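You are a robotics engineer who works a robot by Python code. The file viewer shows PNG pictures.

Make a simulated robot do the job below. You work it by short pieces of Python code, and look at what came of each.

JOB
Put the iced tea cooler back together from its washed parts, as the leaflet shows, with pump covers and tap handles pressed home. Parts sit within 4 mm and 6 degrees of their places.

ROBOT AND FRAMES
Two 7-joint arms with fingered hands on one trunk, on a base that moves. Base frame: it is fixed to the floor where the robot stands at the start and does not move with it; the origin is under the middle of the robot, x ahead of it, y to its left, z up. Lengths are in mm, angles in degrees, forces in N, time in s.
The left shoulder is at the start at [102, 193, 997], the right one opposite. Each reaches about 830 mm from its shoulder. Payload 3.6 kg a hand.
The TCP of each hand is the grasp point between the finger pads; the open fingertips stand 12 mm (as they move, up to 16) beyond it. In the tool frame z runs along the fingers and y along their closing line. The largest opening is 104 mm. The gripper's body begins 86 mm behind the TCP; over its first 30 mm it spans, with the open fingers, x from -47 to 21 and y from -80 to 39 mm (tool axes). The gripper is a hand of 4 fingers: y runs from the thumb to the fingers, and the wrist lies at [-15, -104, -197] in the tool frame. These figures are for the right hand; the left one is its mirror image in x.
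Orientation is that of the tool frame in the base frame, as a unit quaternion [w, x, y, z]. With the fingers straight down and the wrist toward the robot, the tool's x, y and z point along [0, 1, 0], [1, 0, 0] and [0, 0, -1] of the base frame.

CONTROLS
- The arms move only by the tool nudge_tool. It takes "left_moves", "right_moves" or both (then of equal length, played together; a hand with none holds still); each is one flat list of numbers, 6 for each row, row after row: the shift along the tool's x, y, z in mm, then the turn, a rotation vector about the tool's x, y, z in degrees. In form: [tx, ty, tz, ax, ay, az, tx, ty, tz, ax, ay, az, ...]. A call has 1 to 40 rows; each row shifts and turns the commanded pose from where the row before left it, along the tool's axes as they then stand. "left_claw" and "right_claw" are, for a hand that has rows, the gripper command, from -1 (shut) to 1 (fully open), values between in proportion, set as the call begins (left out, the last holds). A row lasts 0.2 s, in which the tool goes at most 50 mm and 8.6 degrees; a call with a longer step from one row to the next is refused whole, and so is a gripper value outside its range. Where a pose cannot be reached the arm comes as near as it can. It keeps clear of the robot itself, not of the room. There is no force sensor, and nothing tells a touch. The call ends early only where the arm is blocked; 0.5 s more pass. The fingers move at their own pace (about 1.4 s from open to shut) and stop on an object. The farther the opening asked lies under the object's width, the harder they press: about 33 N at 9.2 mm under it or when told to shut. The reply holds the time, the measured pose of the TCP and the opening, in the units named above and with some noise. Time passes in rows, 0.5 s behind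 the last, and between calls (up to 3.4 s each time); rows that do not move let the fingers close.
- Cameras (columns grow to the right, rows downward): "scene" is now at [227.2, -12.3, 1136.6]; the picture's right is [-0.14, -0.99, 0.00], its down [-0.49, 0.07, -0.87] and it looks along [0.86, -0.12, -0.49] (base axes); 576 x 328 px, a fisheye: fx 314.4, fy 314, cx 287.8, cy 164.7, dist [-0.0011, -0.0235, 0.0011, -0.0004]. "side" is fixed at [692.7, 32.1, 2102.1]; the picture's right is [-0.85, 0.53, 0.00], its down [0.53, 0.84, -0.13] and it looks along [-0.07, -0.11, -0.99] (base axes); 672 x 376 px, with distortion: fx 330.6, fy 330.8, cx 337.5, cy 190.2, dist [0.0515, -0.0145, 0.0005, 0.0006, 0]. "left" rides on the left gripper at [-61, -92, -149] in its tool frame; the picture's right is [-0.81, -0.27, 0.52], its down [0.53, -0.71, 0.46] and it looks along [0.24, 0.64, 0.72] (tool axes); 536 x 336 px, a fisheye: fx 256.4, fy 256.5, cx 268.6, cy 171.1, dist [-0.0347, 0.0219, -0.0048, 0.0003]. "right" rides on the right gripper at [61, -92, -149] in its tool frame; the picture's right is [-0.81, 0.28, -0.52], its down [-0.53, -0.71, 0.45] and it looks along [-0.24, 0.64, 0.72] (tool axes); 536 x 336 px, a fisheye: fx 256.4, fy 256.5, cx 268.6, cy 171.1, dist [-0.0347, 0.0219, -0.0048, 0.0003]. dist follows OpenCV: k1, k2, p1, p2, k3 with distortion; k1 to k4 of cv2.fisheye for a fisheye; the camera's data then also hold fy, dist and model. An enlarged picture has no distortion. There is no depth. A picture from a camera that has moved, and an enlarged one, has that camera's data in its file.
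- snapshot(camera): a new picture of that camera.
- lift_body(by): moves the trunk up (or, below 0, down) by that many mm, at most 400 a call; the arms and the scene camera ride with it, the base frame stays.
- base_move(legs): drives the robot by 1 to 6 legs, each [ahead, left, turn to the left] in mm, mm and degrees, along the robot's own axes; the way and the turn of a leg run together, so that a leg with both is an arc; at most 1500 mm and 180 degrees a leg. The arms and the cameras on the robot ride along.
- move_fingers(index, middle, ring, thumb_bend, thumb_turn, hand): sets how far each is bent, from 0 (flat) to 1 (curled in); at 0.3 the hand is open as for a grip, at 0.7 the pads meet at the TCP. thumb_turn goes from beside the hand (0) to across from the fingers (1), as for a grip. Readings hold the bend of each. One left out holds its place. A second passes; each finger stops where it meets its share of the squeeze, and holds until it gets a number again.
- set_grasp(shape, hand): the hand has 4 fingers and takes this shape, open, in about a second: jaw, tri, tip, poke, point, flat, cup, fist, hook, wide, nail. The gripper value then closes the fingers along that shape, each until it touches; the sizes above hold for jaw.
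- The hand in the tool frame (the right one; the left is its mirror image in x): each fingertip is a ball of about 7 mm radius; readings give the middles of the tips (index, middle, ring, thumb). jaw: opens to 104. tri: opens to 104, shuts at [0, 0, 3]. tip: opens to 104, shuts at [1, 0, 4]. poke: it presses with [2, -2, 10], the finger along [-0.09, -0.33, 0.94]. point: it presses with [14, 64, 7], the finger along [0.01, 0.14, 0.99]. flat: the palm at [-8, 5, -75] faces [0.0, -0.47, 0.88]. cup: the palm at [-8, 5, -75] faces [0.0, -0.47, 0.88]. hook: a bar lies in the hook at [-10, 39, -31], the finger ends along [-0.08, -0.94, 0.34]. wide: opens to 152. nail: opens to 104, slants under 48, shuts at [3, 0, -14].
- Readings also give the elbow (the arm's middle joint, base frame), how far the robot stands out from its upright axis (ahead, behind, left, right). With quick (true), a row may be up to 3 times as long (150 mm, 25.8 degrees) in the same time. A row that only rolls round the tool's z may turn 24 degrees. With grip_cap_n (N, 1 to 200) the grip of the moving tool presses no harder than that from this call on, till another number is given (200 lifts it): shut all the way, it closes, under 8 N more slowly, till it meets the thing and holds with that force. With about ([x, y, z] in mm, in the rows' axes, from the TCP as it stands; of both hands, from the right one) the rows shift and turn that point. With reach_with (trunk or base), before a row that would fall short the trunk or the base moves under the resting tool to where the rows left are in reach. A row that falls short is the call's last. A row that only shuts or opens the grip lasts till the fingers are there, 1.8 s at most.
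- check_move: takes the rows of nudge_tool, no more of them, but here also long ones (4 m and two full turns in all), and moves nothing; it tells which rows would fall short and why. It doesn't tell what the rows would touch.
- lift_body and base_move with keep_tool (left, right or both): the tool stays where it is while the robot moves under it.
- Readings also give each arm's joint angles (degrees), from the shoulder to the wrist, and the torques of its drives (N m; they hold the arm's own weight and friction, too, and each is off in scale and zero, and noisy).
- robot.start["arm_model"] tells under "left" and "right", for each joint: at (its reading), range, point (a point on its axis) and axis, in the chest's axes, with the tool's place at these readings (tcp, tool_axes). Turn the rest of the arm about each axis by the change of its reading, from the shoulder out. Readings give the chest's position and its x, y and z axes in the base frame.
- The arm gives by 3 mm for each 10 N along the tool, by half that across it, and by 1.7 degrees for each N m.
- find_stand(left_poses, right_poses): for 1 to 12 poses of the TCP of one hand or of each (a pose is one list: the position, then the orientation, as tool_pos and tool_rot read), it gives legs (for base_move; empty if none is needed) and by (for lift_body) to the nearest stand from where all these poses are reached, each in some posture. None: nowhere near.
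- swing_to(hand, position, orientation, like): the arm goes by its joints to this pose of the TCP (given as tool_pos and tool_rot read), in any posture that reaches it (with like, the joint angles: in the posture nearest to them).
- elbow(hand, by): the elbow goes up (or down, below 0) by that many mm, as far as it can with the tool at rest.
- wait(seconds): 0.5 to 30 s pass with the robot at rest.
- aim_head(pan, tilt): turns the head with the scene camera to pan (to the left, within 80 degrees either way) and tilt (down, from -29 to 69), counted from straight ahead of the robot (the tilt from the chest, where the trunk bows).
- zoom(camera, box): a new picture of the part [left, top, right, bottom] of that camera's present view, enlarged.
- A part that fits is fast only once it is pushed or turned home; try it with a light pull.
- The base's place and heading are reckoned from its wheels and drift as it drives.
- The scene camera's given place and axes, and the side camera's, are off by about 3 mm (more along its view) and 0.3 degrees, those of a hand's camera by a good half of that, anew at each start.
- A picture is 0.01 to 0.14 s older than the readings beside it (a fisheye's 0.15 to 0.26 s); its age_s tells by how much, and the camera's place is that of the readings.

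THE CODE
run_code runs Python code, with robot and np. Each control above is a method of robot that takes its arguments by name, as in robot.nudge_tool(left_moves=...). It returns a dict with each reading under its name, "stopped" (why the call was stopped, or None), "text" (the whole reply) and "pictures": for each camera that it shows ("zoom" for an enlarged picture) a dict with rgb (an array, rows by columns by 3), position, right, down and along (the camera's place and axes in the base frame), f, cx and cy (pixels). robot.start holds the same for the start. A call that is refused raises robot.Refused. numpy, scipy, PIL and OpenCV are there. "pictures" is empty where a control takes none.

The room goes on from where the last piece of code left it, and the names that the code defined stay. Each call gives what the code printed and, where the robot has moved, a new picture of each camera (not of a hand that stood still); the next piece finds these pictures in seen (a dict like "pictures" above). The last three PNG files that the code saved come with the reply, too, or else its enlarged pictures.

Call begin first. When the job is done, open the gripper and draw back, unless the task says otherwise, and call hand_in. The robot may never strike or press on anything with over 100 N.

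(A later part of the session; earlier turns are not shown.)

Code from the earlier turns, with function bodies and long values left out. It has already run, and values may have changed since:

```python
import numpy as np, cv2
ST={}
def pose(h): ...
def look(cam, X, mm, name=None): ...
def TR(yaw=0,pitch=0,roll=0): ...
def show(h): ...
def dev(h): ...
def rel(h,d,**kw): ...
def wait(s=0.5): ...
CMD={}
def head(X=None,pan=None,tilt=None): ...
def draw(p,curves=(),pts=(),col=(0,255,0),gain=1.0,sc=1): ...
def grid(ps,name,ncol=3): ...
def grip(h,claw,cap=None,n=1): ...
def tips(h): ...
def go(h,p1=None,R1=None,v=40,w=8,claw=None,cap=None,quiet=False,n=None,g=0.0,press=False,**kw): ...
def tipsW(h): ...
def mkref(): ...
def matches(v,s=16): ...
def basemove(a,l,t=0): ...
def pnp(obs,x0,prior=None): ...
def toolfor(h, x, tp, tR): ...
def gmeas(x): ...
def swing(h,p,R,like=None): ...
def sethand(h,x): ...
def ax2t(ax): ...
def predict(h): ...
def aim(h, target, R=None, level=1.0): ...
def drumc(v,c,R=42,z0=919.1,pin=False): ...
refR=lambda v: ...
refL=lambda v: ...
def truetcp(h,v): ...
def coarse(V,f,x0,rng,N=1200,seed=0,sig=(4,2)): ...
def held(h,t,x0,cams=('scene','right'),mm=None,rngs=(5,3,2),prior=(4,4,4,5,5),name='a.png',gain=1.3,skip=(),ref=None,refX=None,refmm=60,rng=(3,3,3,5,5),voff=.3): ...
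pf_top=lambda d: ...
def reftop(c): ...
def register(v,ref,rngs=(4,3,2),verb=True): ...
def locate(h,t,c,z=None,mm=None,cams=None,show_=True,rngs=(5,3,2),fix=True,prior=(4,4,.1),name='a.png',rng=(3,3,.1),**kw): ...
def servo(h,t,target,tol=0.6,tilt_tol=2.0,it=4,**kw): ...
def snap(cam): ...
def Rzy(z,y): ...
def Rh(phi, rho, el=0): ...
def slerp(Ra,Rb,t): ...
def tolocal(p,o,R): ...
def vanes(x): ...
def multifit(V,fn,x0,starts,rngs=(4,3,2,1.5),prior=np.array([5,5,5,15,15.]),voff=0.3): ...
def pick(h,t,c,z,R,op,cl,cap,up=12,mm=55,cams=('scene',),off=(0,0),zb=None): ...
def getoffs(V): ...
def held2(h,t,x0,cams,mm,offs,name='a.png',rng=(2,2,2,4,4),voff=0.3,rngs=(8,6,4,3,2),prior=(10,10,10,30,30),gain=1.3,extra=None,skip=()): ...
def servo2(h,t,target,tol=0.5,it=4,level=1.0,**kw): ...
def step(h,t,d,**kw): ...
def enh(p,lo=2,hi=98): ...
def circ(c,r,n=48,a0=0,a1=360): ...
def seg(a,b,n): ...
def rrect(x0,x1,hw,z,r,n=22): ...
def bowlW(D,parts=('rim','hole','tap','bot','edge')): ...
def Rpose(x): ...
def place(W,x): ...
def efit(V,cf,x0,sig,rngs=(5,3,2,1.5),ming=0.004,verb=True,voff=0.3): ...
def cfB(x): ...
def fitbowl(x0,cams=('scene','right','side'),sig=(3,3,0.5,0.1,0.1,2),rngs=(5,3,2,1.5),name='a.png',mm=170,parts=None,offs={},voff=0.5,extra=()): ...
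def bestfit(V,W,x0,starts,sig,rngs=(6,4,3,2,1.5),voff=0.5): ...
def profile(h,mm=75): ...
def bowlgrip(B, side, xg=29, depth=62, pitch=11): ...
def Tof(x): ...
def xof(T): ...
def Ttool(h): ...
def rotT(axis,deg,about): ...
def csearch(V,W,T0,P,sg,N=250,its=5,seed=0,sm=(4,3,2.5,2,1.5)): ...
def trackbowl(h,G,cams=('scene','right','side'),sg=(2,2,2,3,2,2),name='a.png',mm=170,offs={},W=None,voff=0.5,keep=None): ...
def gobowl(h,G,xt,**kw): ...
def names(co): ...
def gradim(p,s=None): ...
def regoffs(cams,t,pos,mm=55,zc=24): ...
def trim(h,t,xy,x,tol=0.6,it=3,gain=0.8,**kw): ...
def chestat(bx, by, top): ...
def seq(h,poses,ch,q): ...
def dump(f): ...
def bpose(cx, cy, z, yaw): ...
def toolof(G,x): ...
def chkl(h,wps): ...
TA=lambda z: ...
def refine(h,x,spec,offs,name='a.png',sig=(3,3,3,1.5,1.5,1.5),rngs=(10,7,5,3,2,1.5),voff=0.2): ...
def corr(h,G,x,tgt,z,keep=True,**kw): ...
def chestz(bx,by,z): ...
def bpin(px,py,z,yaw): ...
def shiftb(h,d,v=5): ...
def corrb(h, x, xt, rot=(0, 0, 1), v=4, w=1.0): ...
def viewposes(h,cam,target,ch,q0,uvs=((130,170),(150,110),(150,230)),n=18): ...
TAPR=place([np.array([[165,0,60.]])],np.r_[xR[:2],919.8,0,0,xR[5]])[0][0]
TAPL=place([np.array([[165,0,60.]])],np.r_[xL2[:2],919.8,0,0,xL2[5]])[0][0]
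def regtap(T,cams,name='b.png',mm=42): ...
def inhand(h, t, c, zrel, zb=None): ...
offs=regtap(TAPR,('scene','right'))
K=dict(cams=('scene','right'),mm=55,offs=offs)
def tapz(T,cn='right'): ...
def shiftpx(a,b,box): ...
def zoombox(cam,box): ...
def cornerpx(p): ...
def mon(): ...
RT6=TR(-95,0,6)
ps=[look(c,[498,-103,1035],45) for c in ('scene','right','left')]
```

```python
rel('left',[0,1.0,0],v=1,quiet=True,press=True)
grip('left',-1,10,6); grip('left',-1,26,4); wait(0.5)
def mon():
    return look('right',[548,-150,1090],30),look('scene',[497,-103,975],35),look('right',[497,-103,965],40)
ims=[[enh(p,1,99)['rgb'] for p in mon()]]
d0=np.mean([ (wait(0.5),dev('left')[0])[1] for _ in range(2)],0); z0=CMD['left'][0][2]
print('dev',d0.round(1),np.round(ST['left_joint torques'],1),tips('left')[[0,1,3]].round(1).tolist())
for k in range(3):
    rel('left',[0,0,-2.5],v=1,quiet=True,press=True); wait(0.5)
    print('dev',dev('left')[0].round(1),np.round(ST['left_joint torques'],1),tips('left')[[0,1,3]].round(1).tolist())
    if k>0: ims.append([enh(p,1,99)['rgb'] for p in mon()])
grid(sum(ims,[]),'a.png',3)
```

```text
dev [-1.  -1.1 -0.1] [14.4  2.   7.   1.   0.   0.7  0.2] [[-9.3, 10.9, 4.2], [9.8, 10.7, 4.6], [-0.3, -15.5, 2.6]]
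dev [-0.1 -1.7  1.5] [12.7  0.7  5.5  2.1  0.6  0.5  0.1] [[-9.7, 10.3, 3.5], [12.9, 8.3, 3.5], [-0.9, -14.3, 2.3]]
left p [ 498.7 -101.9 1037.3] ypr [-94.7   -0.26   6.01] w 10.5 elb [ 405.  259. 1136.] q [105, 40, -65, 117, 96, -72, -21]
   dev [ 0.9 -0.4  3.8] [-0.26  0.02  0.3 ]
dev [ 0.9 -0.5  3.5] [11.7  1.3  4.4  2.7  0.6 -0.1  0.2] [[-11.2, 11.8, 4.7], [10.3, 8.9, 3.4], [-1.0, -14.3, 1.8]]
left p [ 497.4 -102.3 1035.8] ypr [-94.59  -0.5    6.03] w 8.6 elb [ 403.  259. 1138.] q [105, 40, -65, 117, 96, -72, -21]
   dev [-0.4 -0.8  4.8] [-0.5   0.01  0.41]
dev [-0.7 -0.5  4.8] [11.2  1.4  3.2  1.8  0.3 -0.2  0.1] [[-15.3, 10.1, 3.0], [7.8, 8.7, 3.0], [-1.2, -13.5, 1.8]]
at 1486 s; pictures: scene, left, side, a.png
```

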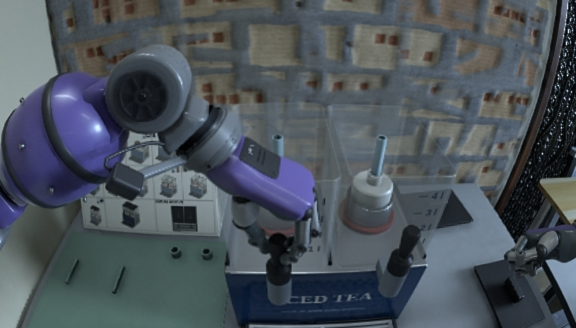

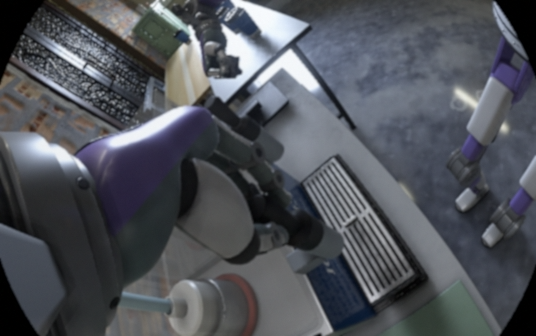

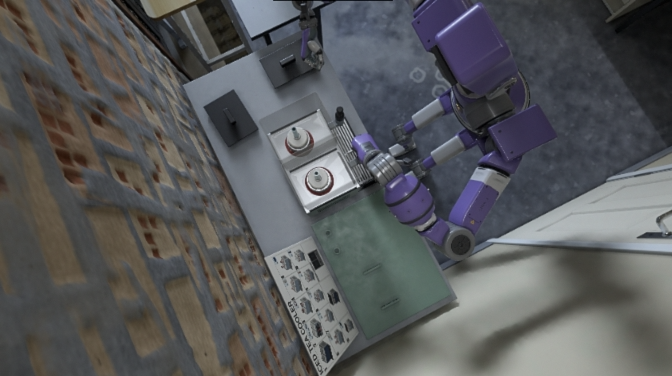

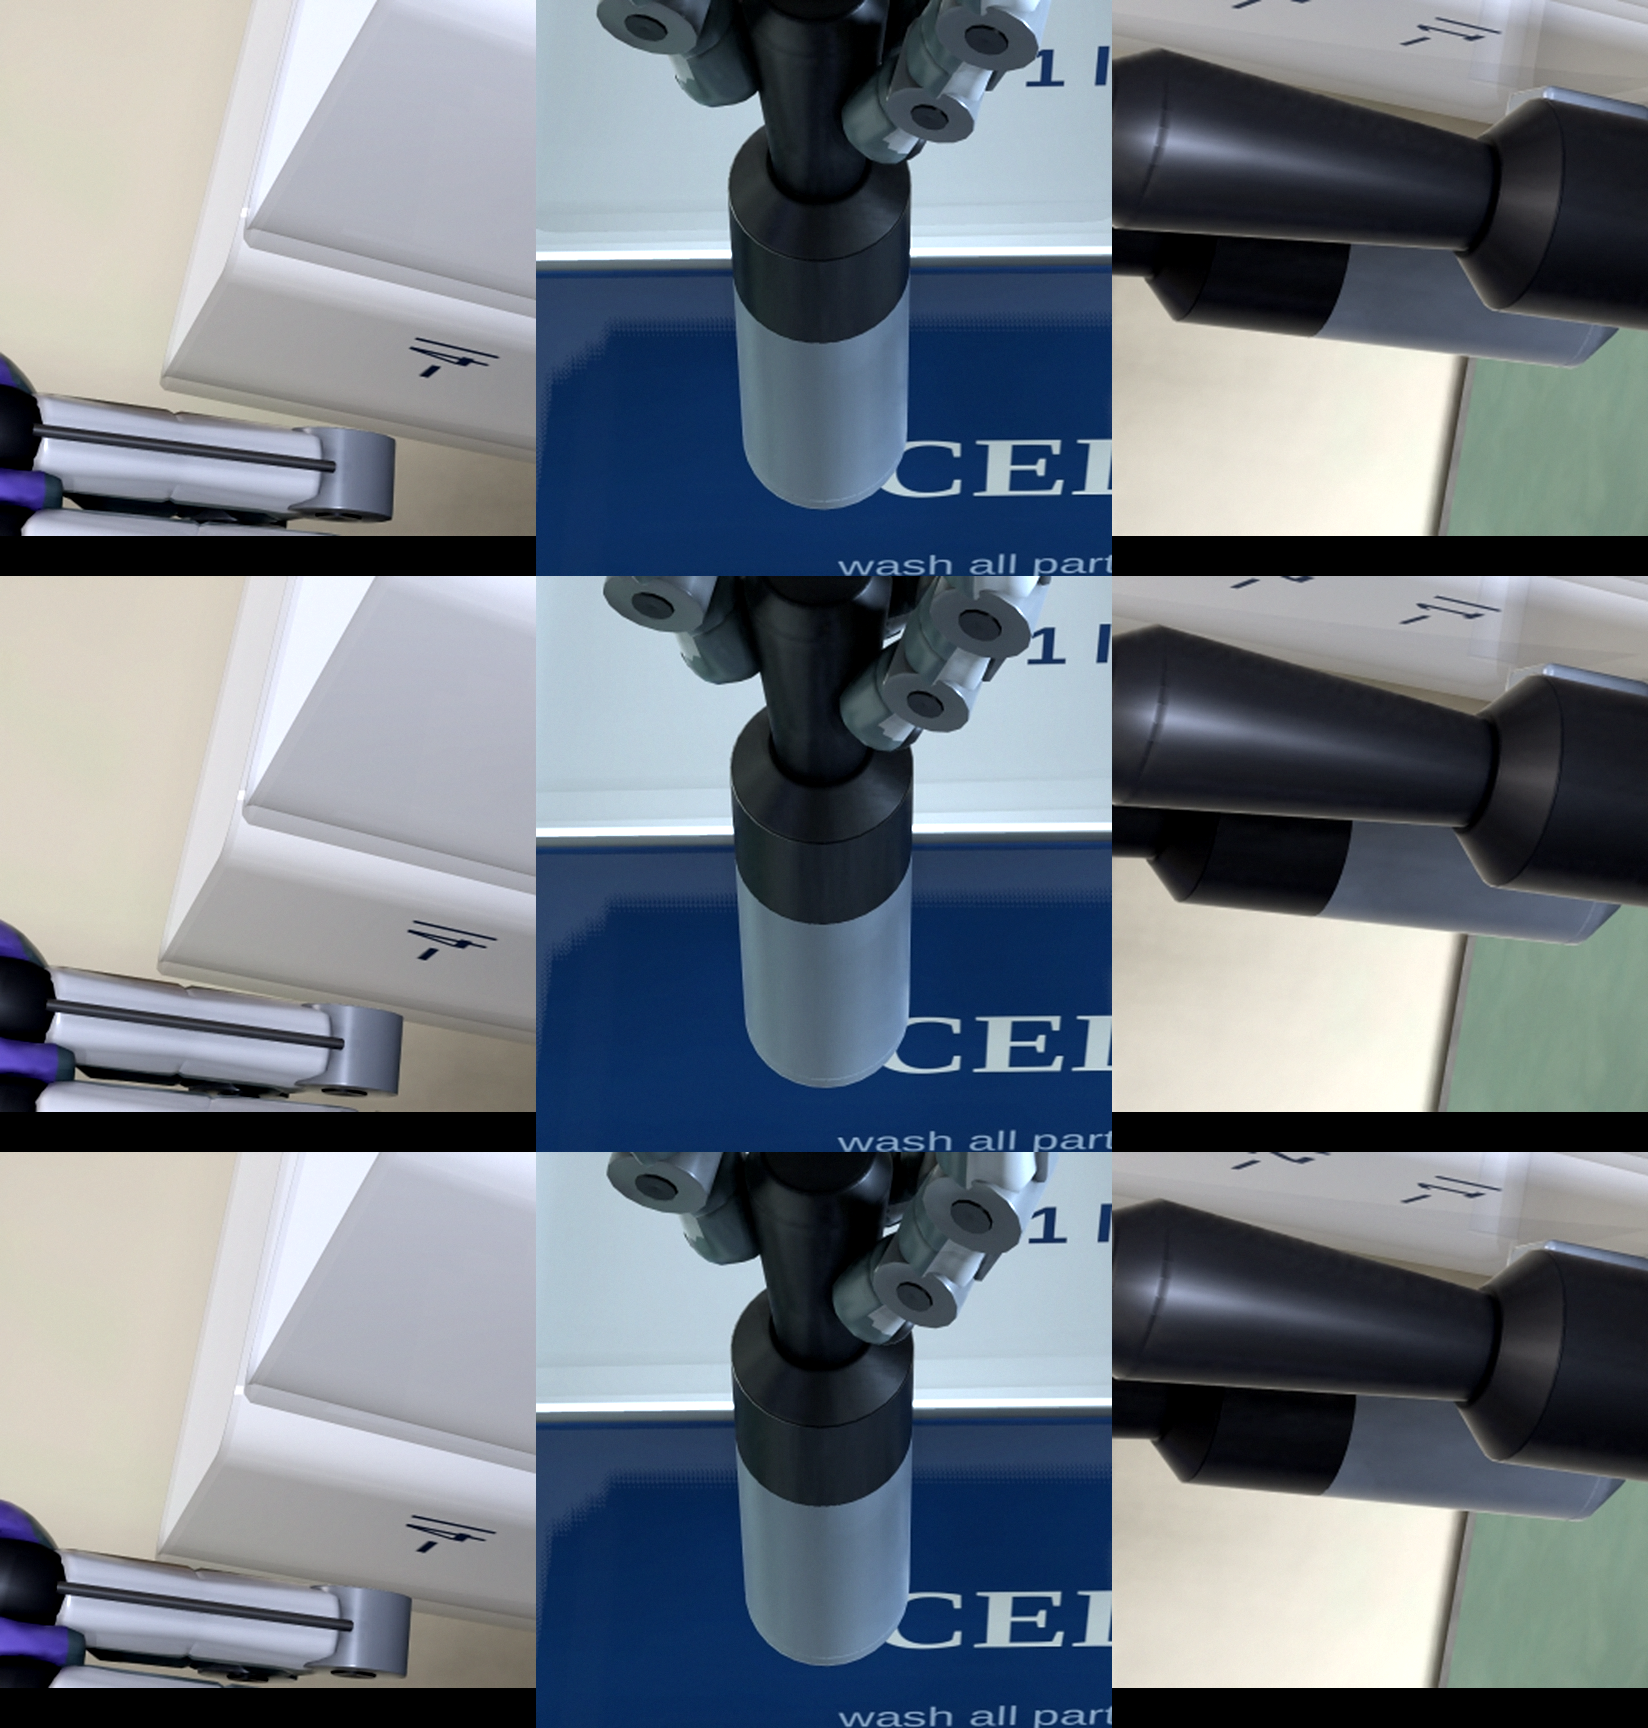

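```python
rel('left',[0,0,5.3],v=1.5,quiet=True,press=True); wait(0.5)
ims=[[enh(p,1,99)['rgb'] for p in mon()]]
print('dev',dev('left')[0].round(1),np.round(ST['left_joint torques'],1),tips('left')[[0,1,3]].round(1).tolist())
for k in range(2):
    rel('left',[0,0,1.9],v=1,quiet=True,press=True); wait(0.5)
    ims.append([enh(p,1,99)['rgb'] for p in mon()])
    print('dev',dev('left')[0].round(1),np.round(ST['left_joint torques'],1),tips('left')[[0,1,3]].round(1).tolist(),pose('left')[0].round(1))
grid(sum(ims,[]),'a.png',3)
```

```text
dev [-0.2 -1.2  0.8] [13.6  1.4  6.   1.1  0.   0.6  0.1] [[-11.2, 18.1, 5.5], [8.7, 4.9, 1.1], [-6.8, -9.0, 1.5]]
dev [-1.5 -1.2 -0.8] [14.9  2.   6.6  1.4  0.1  0.7  0.2] [[-11.0, 16.9, 5.1], [10.7, 5.1, 1.9], [-3.3, -8.8, 0.7]] [ 496.3 -102.7 1037.4]
dev [-1.2 -0.3 -0.6] [14.3  1.9  7.1  0.9 -0.   0.6  0.1] [[-12.2, 15.0, 4.9], [13.2, 7.0, 2.8], [5.1, -7.4, 1.1]] [ 496.6 -101.8 1039.5]
at 1491 s; pictures: scene, left, side, a.png
```

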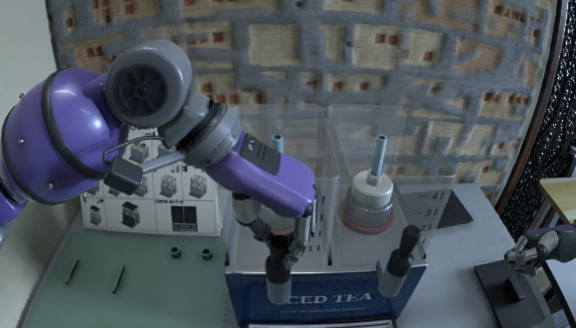

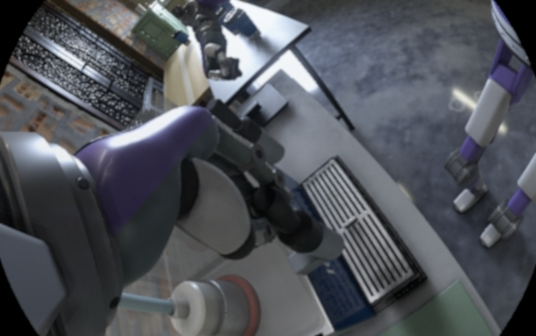

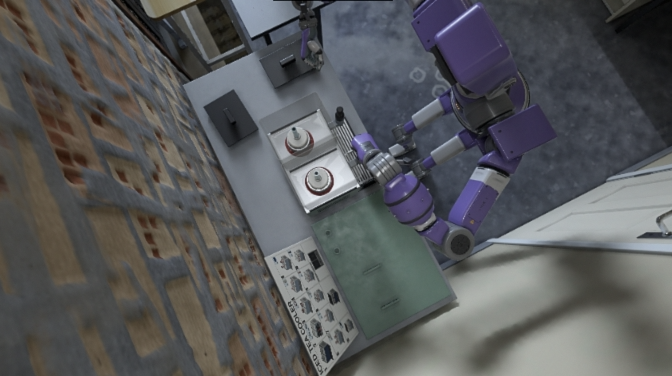

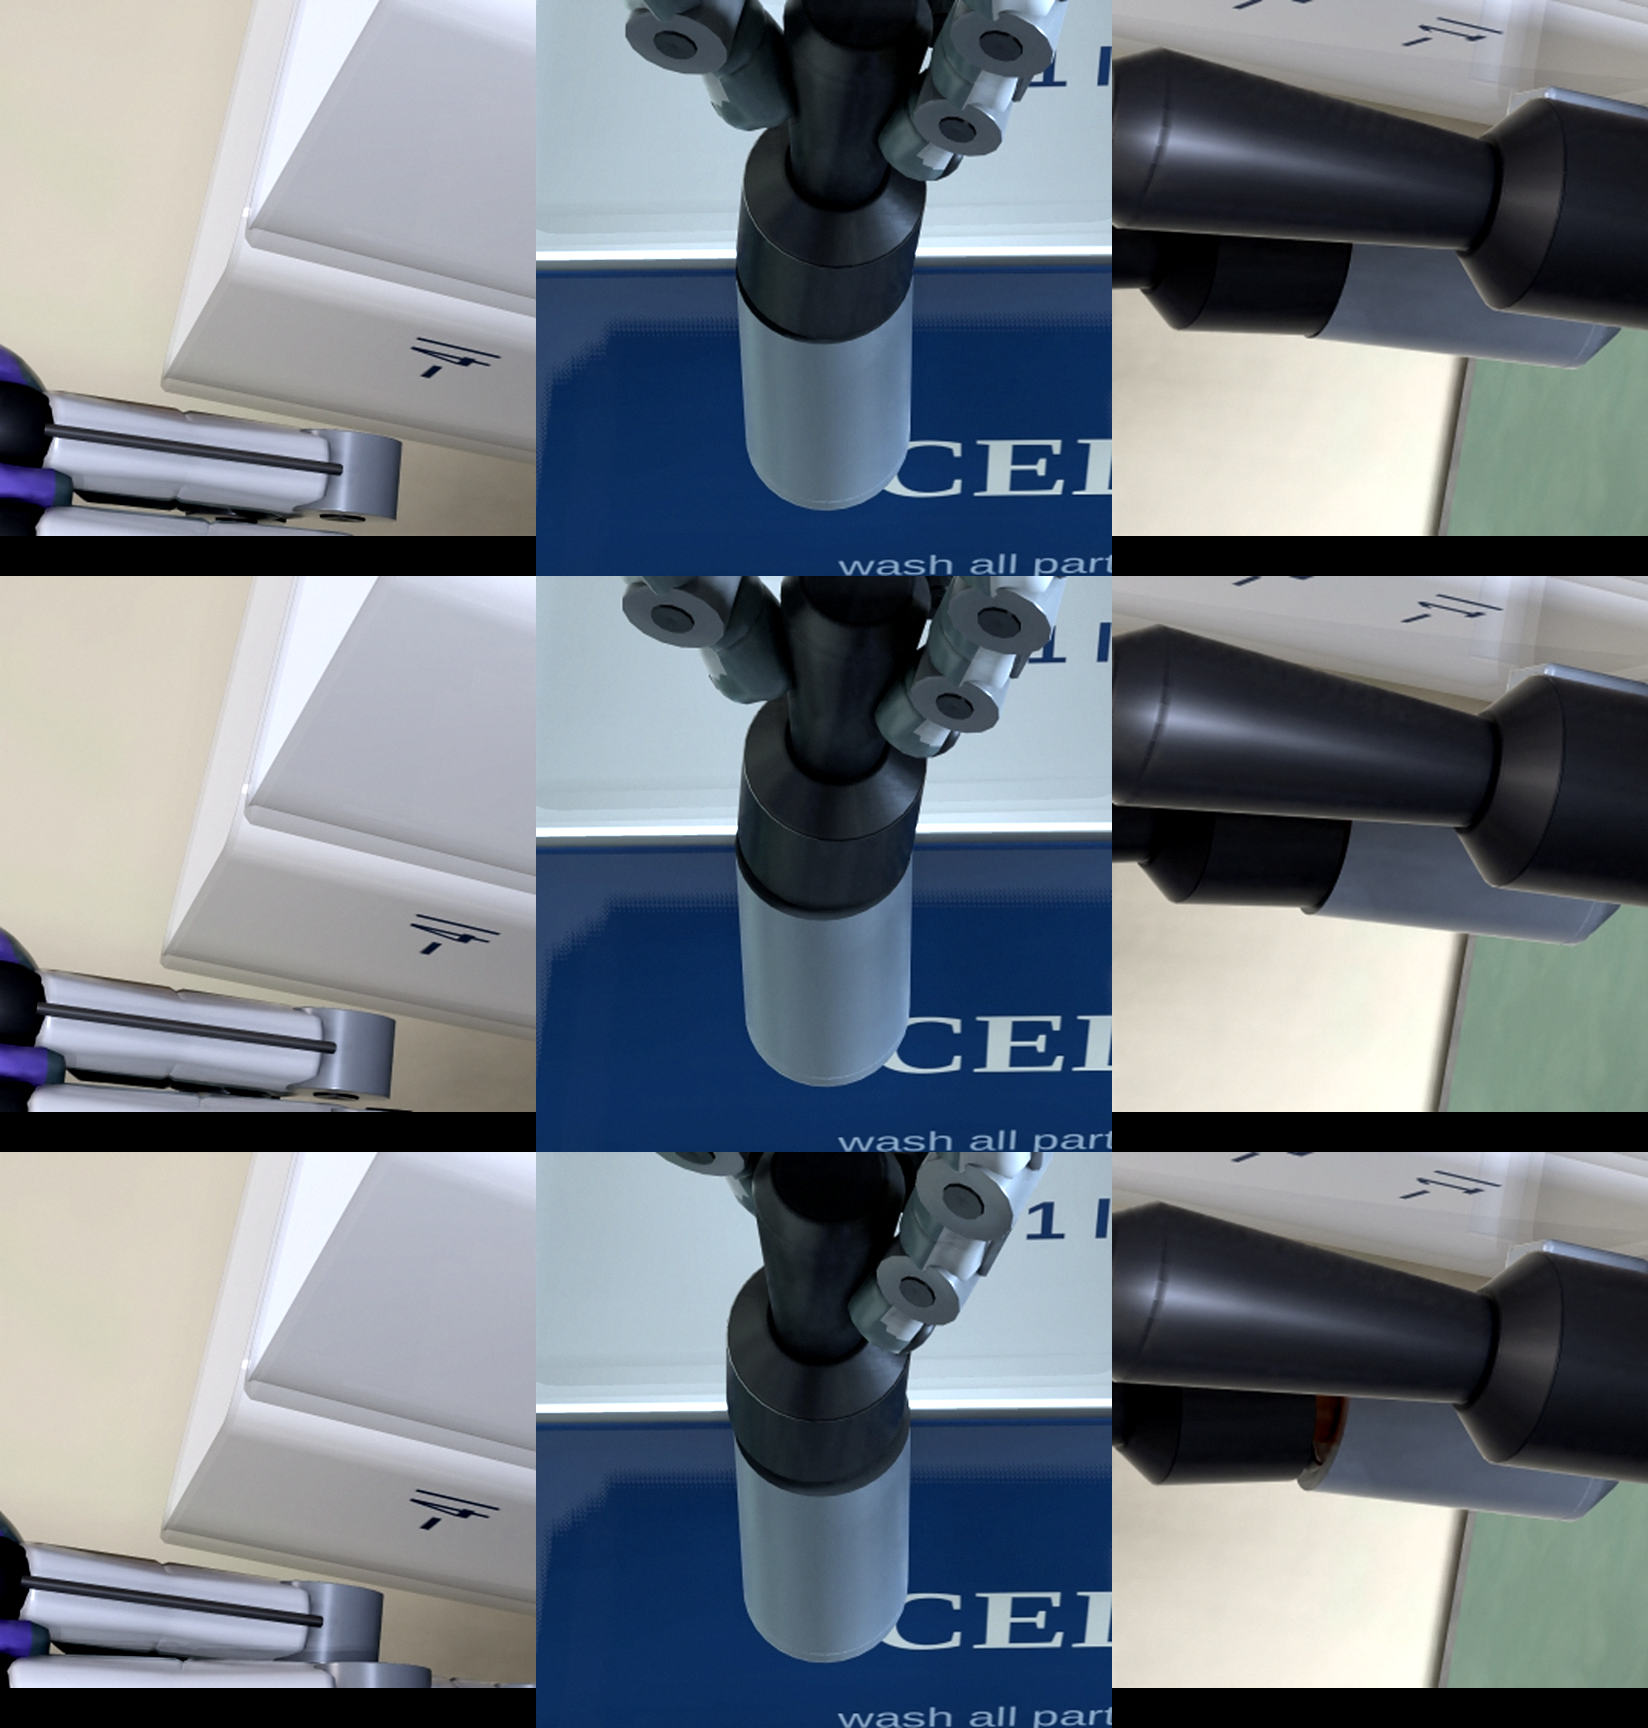

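```python
rel('left',[0,0,-3],v=1.5,quiet=True,press=True,cap=8,claw=-1)
grip('left',-0.3,8,6); wait(0.5)
ims=[[enh(p,1,99)['rgb'] for p in mon()]]
print(tips('left').round(1).tolist())
grid(sum(ims,[]),'b.png',3)
xh,V=held2('left','h',[TAPL[0],TAPL[1],979.8,0,0],**K)
```

```text
[[-8.6, 26.2, 3.5], [9.2, 24.8, 3.4], [24.4, -7.0, -55.9], [-0.1, -25.9, 2.5]]
fit [ 498.44 -101.41  978.94   -0.02   -1.2 ] ['scene 71/218', 'right 48/228'] [ 0.   0.   0.  -0.2 -0.  -0.2]
at 1495 s; pictures: scene, left, side, b.png, a.png
```

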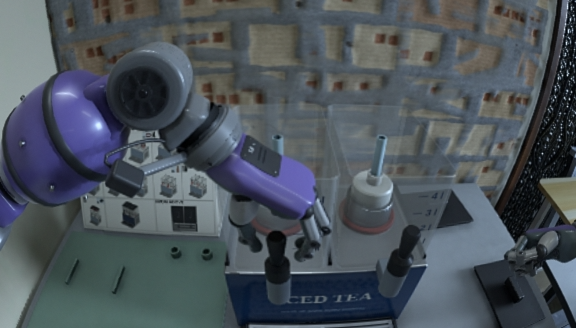

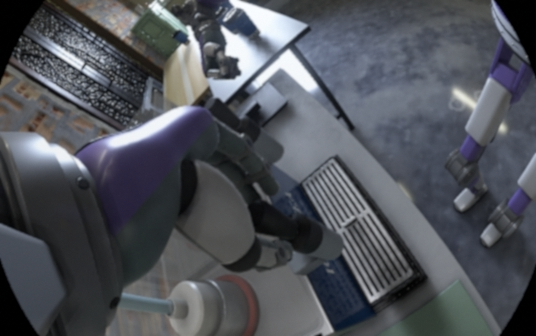

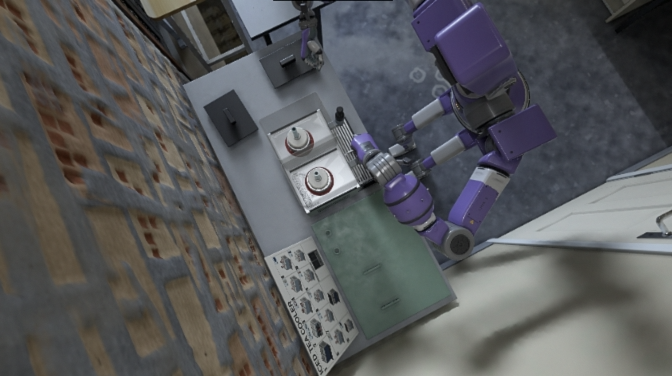

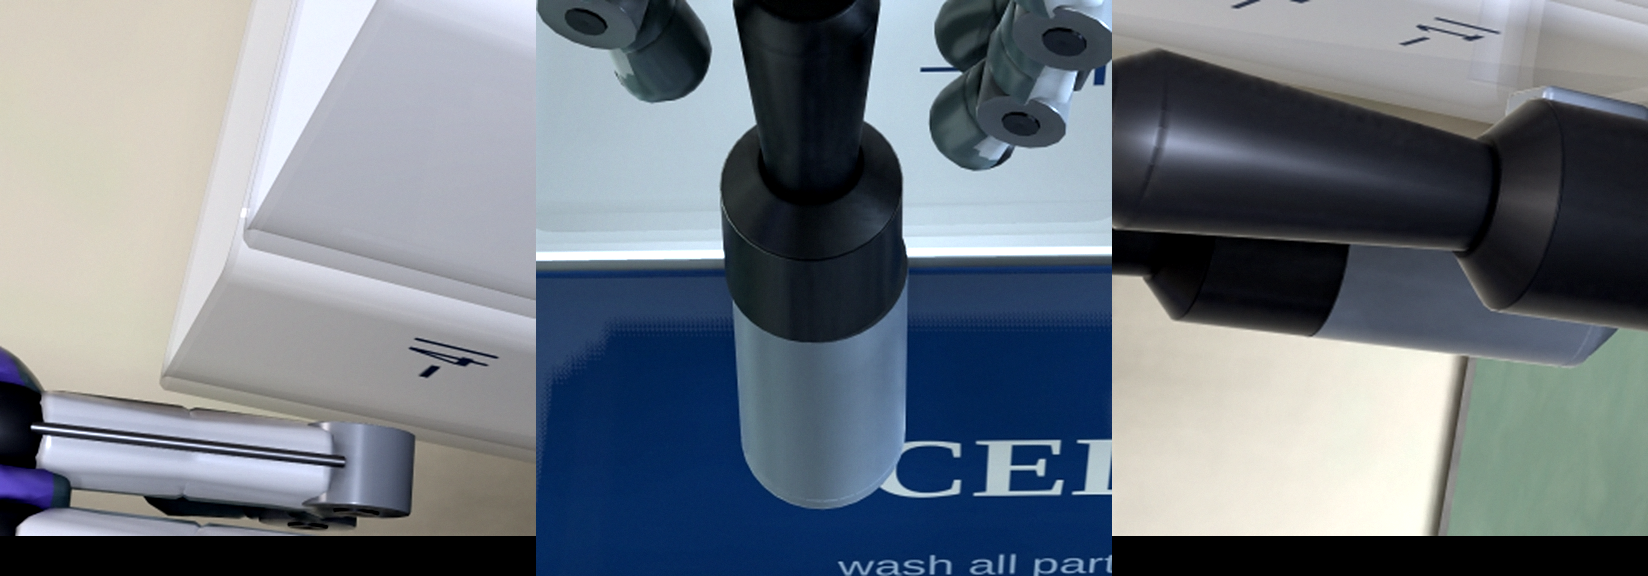

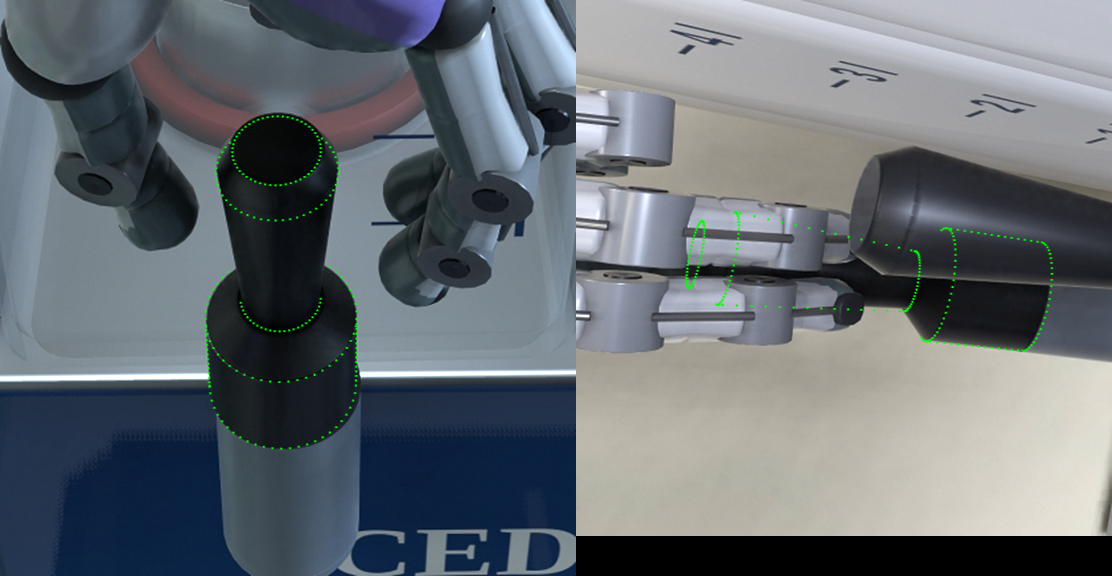

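```python
rel('left',[0,0,1.5],v=1,quiet=True,press=True)
grip('left',-1,12,7); wait(0.5)
ims=[[enh(p,1,99)['rgb'] for p in mon()]]
print('dev',dev('left')[0].round(1),np.round(ST['left_joint torques'],1),tips('left')[[0,1,3]].round(1).tolist())
for k in range(2):
    rel('left',[0,0,-2.2],v=1,quiet=True,press=True); wait(0.5)
    print('dev',dev('left')[0].round(1),np.round(ST['left_joint torques'],1),tips('left')[[0,1,3]].round(1).tolist())
    ims.append([enh(p,1,99)['rgb'] for p in mon()])
grid(sum(ims,[]),'a.png',3)
```

```text
dev [-0.1 -1.1  0. ] [13.9  1.8  6.9  1.5  0.2  0.6  0.2] [[-8.7, 15.0, 4.6], [9.4, 13.5, 2.7], [0.0, -12.7, 1.9]]
dev [-1.7  0.9  0.7] [13.9  1.6  6.1  2.   0.2  0.4  0.2] [[-9.2, 13.9, 2.7], [9.4, 13.5, 2.7], [0.6, -14.3, 2.4]]
dev [-1.7 -0.6  1.3] [12.7  1.2  5.3  1.8  0.3  0.5  0.2] [[-8.0, 13.6, 3.4], [9.6, 12.7, 2.5], [0.8, -14.7, 3.3]]
at 1501 s; pictures: scene, left, side, a.png
```

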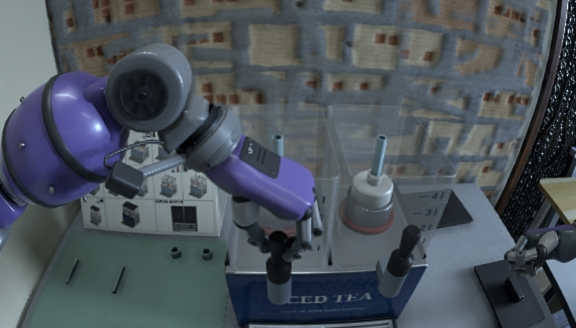

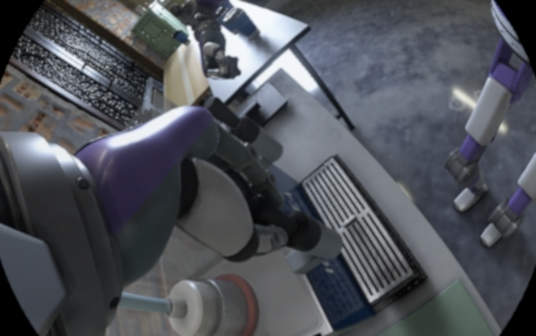

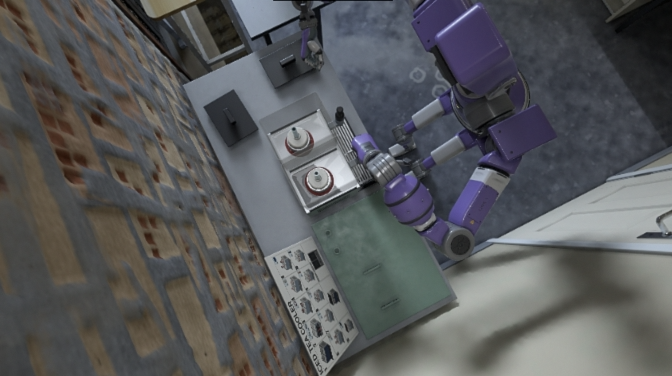

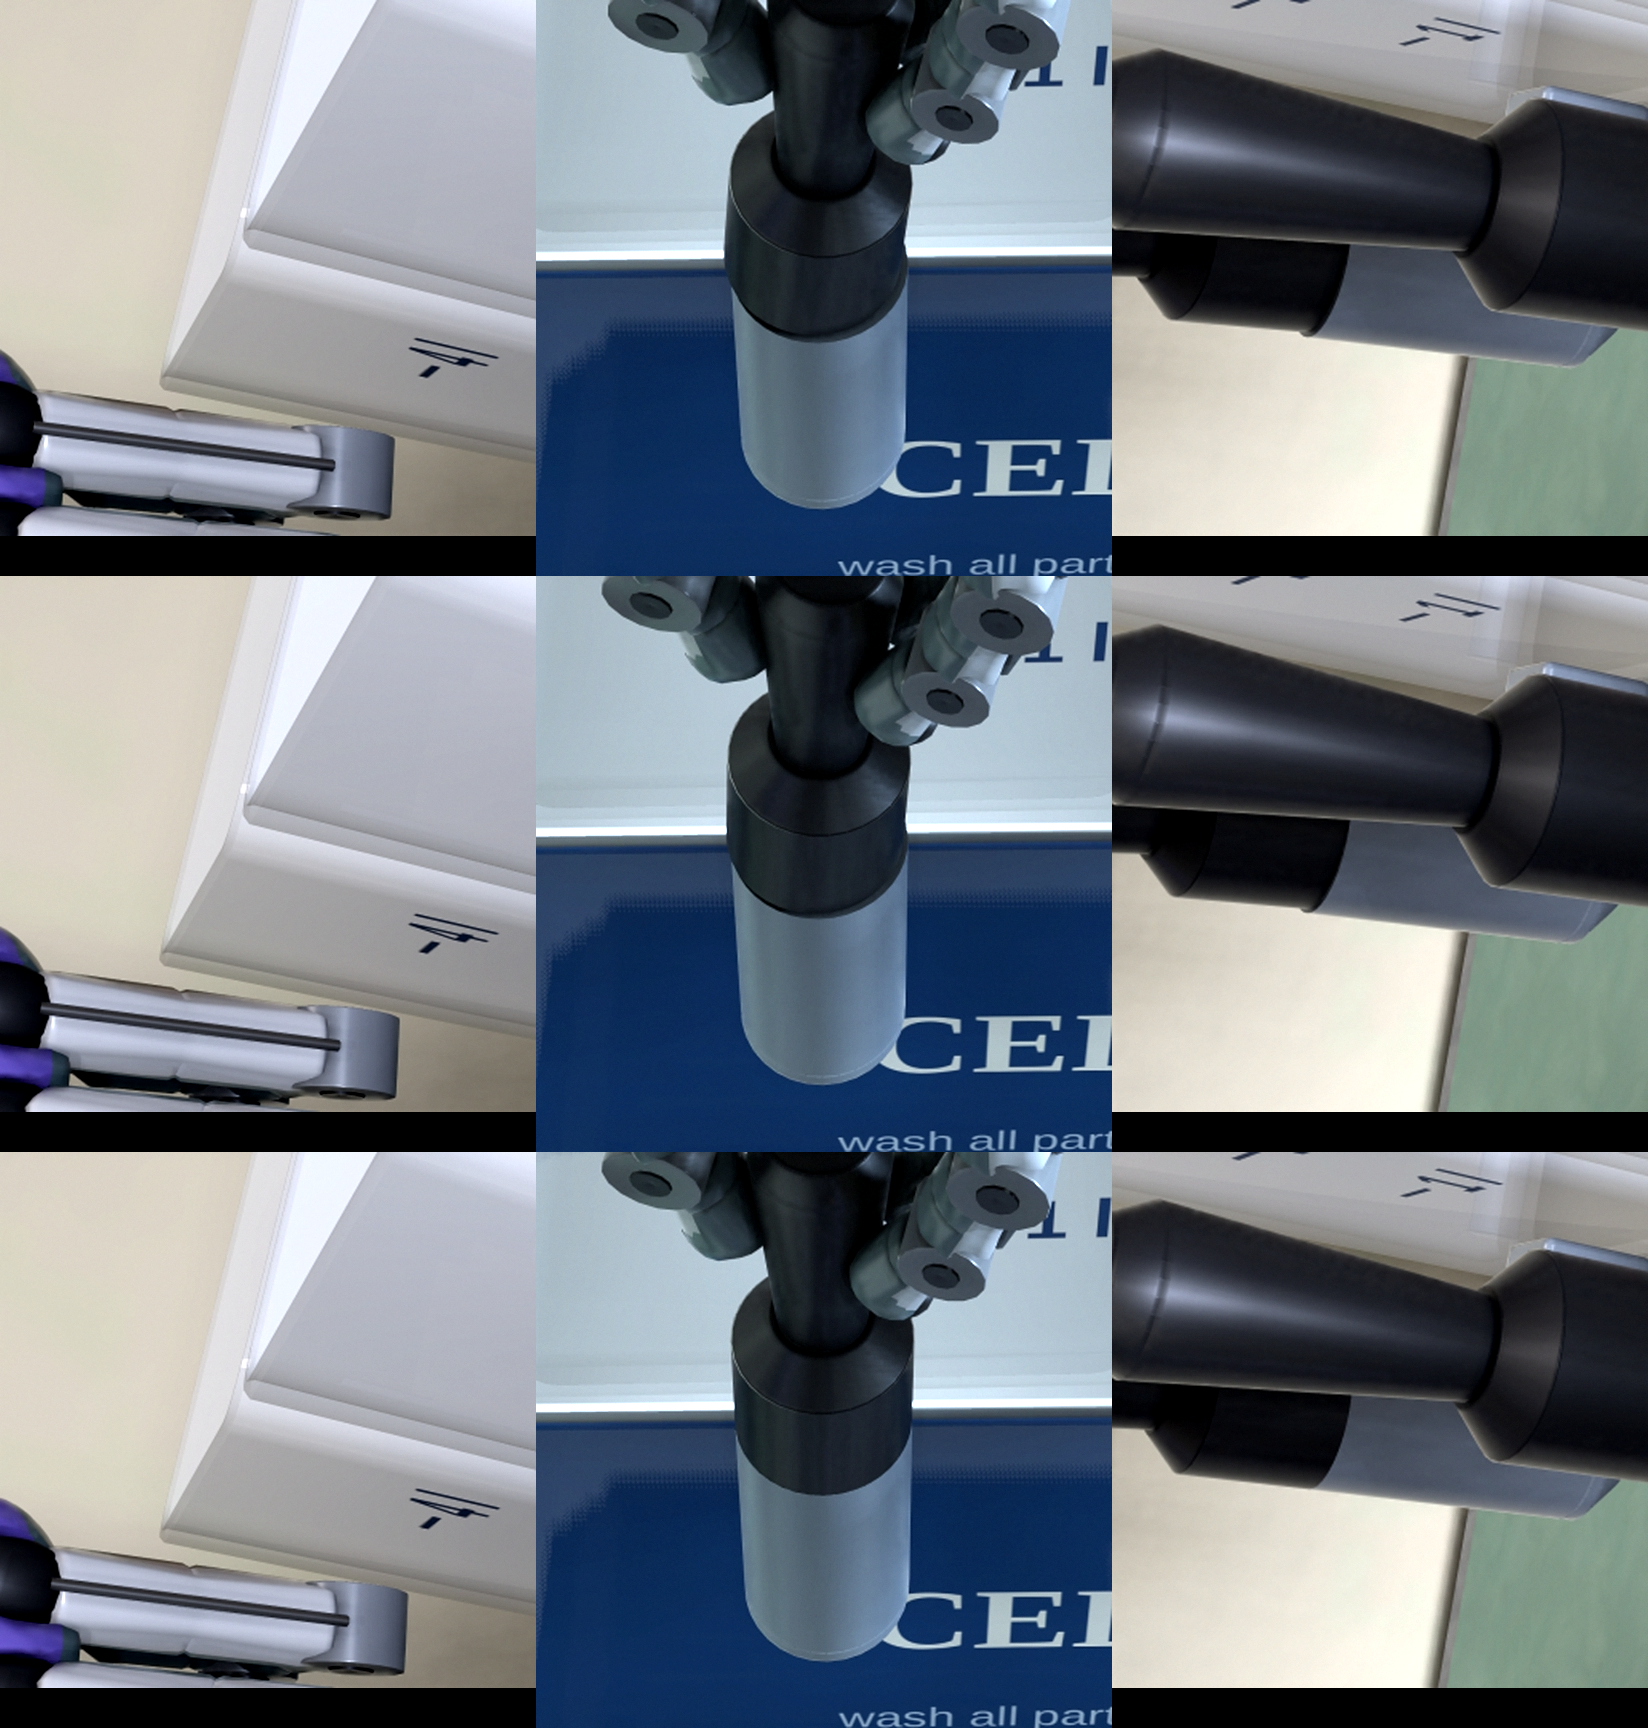

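```python
rel('left',[0,0,-1.5],v=1,quiet=True,press=True); wait(0.5)
print('dev',dev('left')[0].round(1),np.round(ST['left_joint torques'],1),tips('left')[[0,1,3]].round(1).tolist())
ims=[]
for dz in (4.0,1.5,1.5):
    rel('left',[0,0,dz],v=1,quiet=True,press=True); wait(0.5)
    print('dev',dev('left')[0].round(1),np.round(ST['left_joint torques'],1),tips('left')[[0,1,3]].round(1).tolist(),pose('left')[0].round(1))
    ims.append([enh(p,1,99)['rgb'] for p in mon()])
grid(sum(ims,[]),'a.png',3)
```

```text
dev [-1.8 -0.8  2.5] [12.   1.1  4.5  1.4  0.3  0.3  0.2] [[-7.2, 12.9, 3.4], [9.6, 12.7, 2.5], [0.8, -14.7, 3.3]]
dev [-1.7 -0.3 -1. ] [14.1  1.2  6.1  2.1  0.5  0.3  0.2] [[-8.1, 13.1, 3.3], [9.6, 12.7, 2.5], [1.3, -13.8, 2.6]] [ 496.1 -101.8 1035.7]
dev [-0.6  0.3 -2.1] [14.4  1.7  8.   2.2  0.6  1.   0.3] [[-8.1, 13.1, 3.3], [9.6, 12.7, 2.5], [-0.4, -16.1, 2.6]] [ 497.2 -101.2 1036.1]
dev [-0.6 -0.6 -2.1] [14.8  0.7  8.   2.1  0.8  1.2  0.3] [[-8.2, 13.8, 2.6], [9.6, 12.7, 2.5], [0.1, -15.4, 2.8]] [ 497.2 -102.1 1037.6]
at 1506 s; pictures: scene, side, a.png
```

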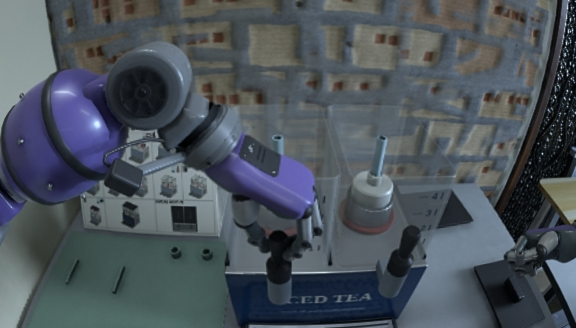

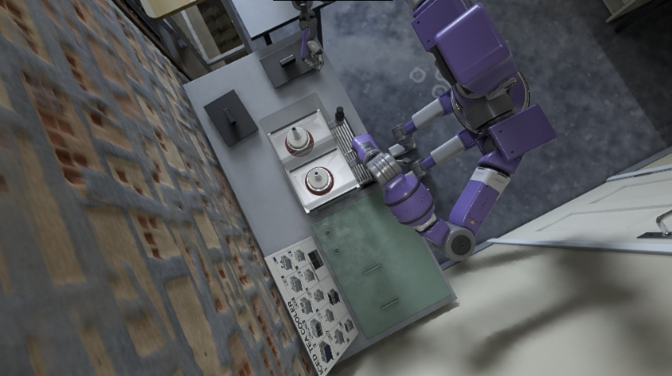

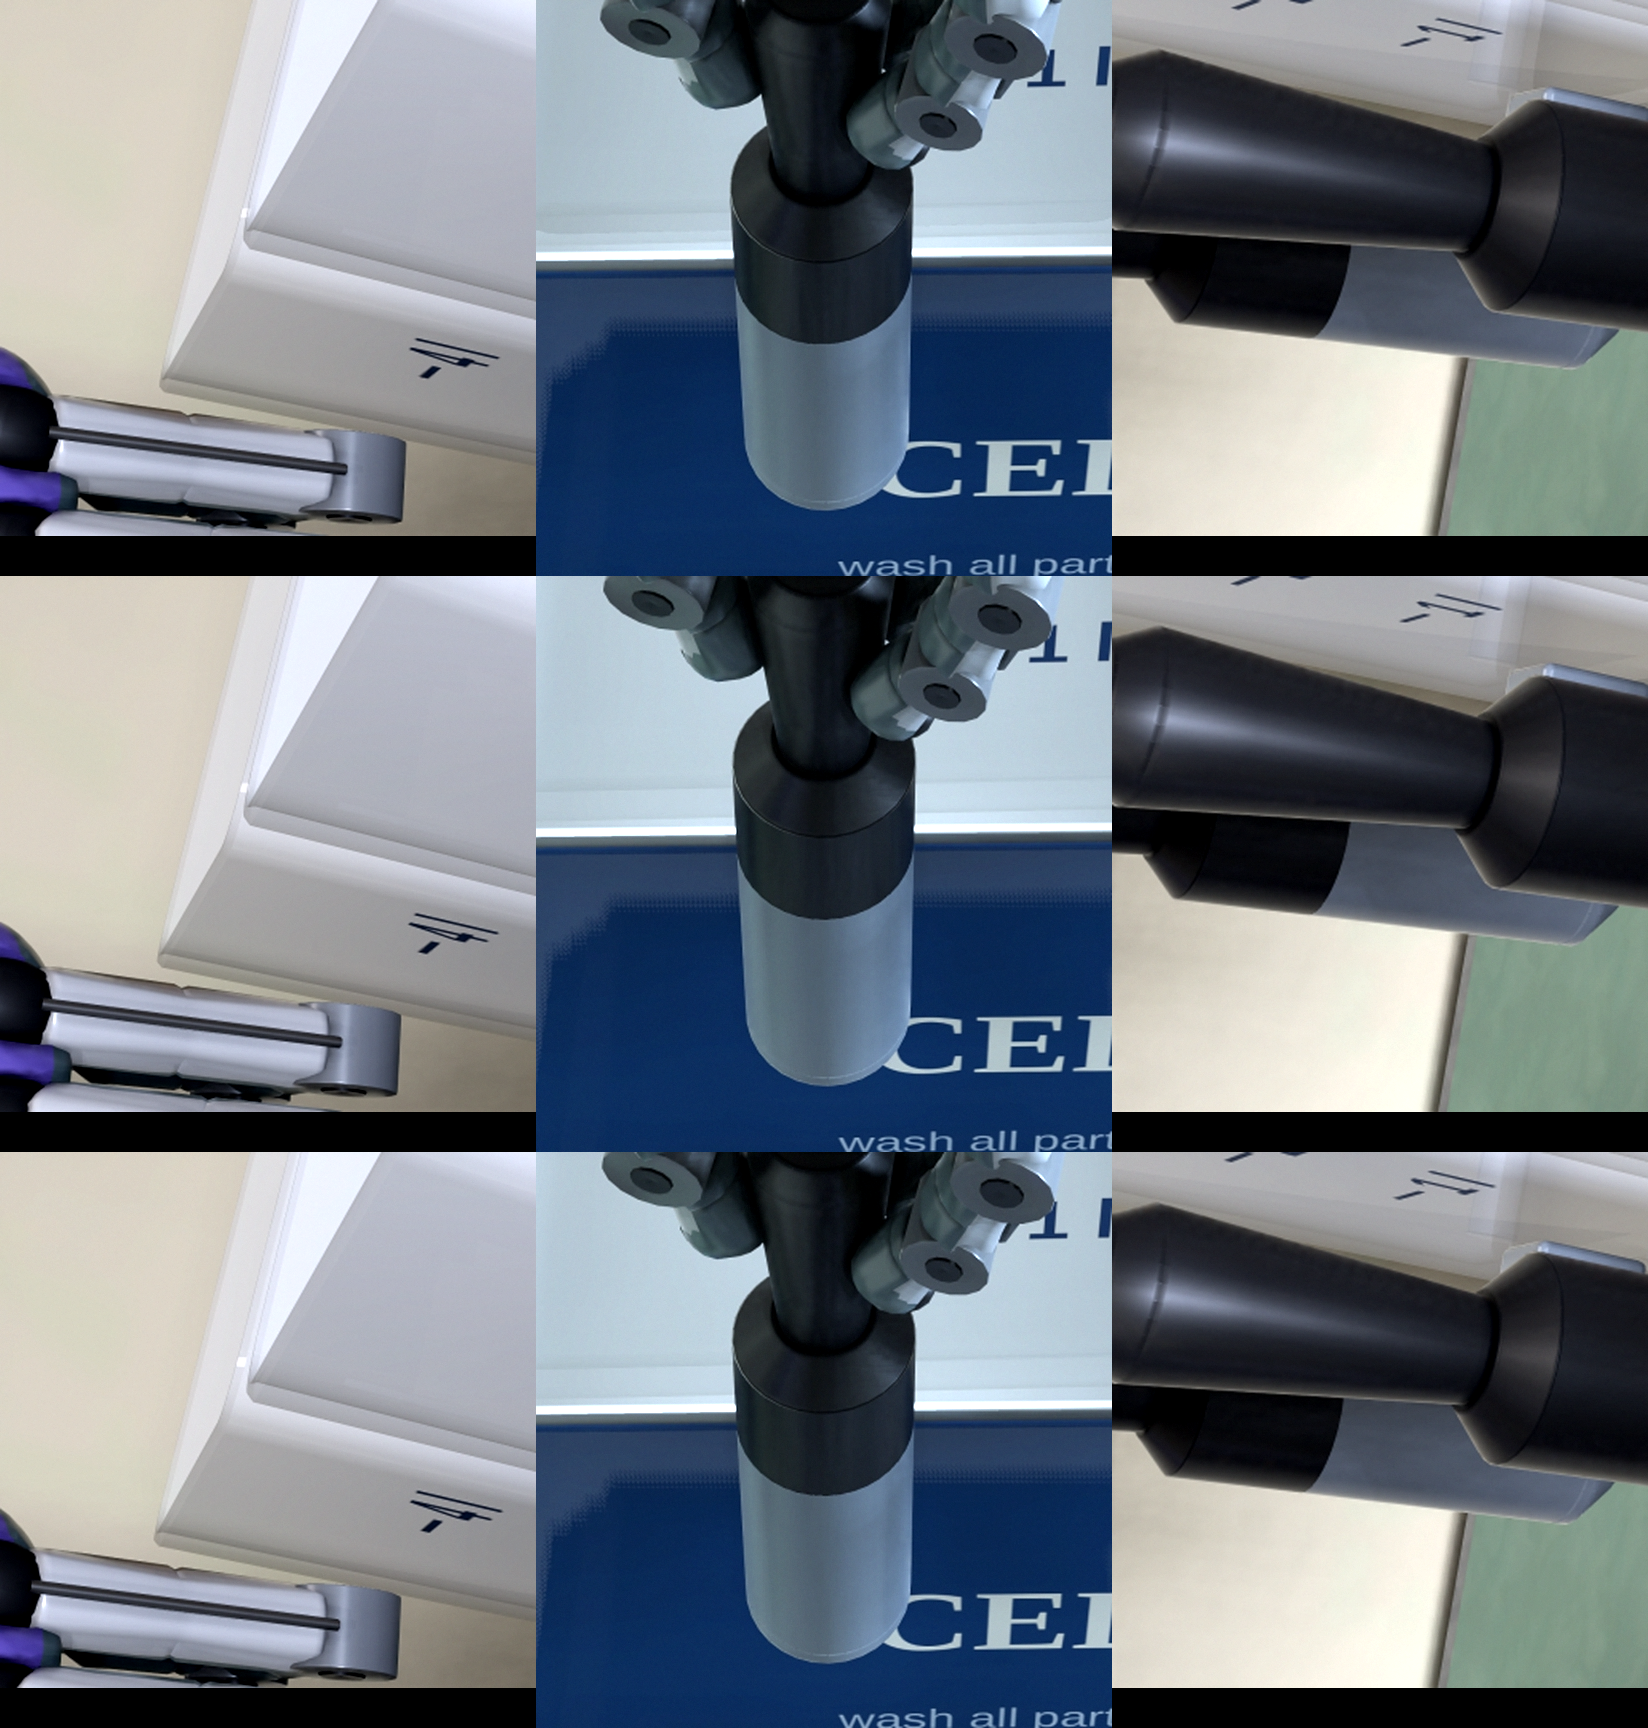

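```python
rel('left',[0,0,-4.2],v=1,quiet=True,press=True)
grip('left',-0.3,12,6)
rel('left',[0,0,48],v=6,quiet=True)
rel('left',[-30,0,25],v=12,quiet=True); wait(0.5)
imL=[enh(p,1,99)['rgb'] for p in mon()]
go('left',[470,-263,1112],RT6,v=25,quiet=True)
head(pan=-18,tilt=35)
go('left',[498.5,-262.5,1085],RT6,v=10,quiet=True)
go('left',[498.5,-262.5,1038],RT6,v=4,quiet=True,press=True); wait(0.6)
d=inhand('left','h',(501,-263.3),55,zb=979.3)
def monR():
    return look('right',[548,-333,1090],25),look('scene',[500,-263,975],35),look('right',[500,-263,965],40)
grid(imL+[enh(p,1,99)['rgb'] for p in monR()],'a.png',3)
```

```text
fit [ 499.95 -262.21  979.29] ['left 67/212'] []
stem - tcp world [ 2.8  2.  -4.2] tool [ 2.2 -2.2  4.4]
at 1522 s; pictures: scene, left, side, b.png, a.png
```

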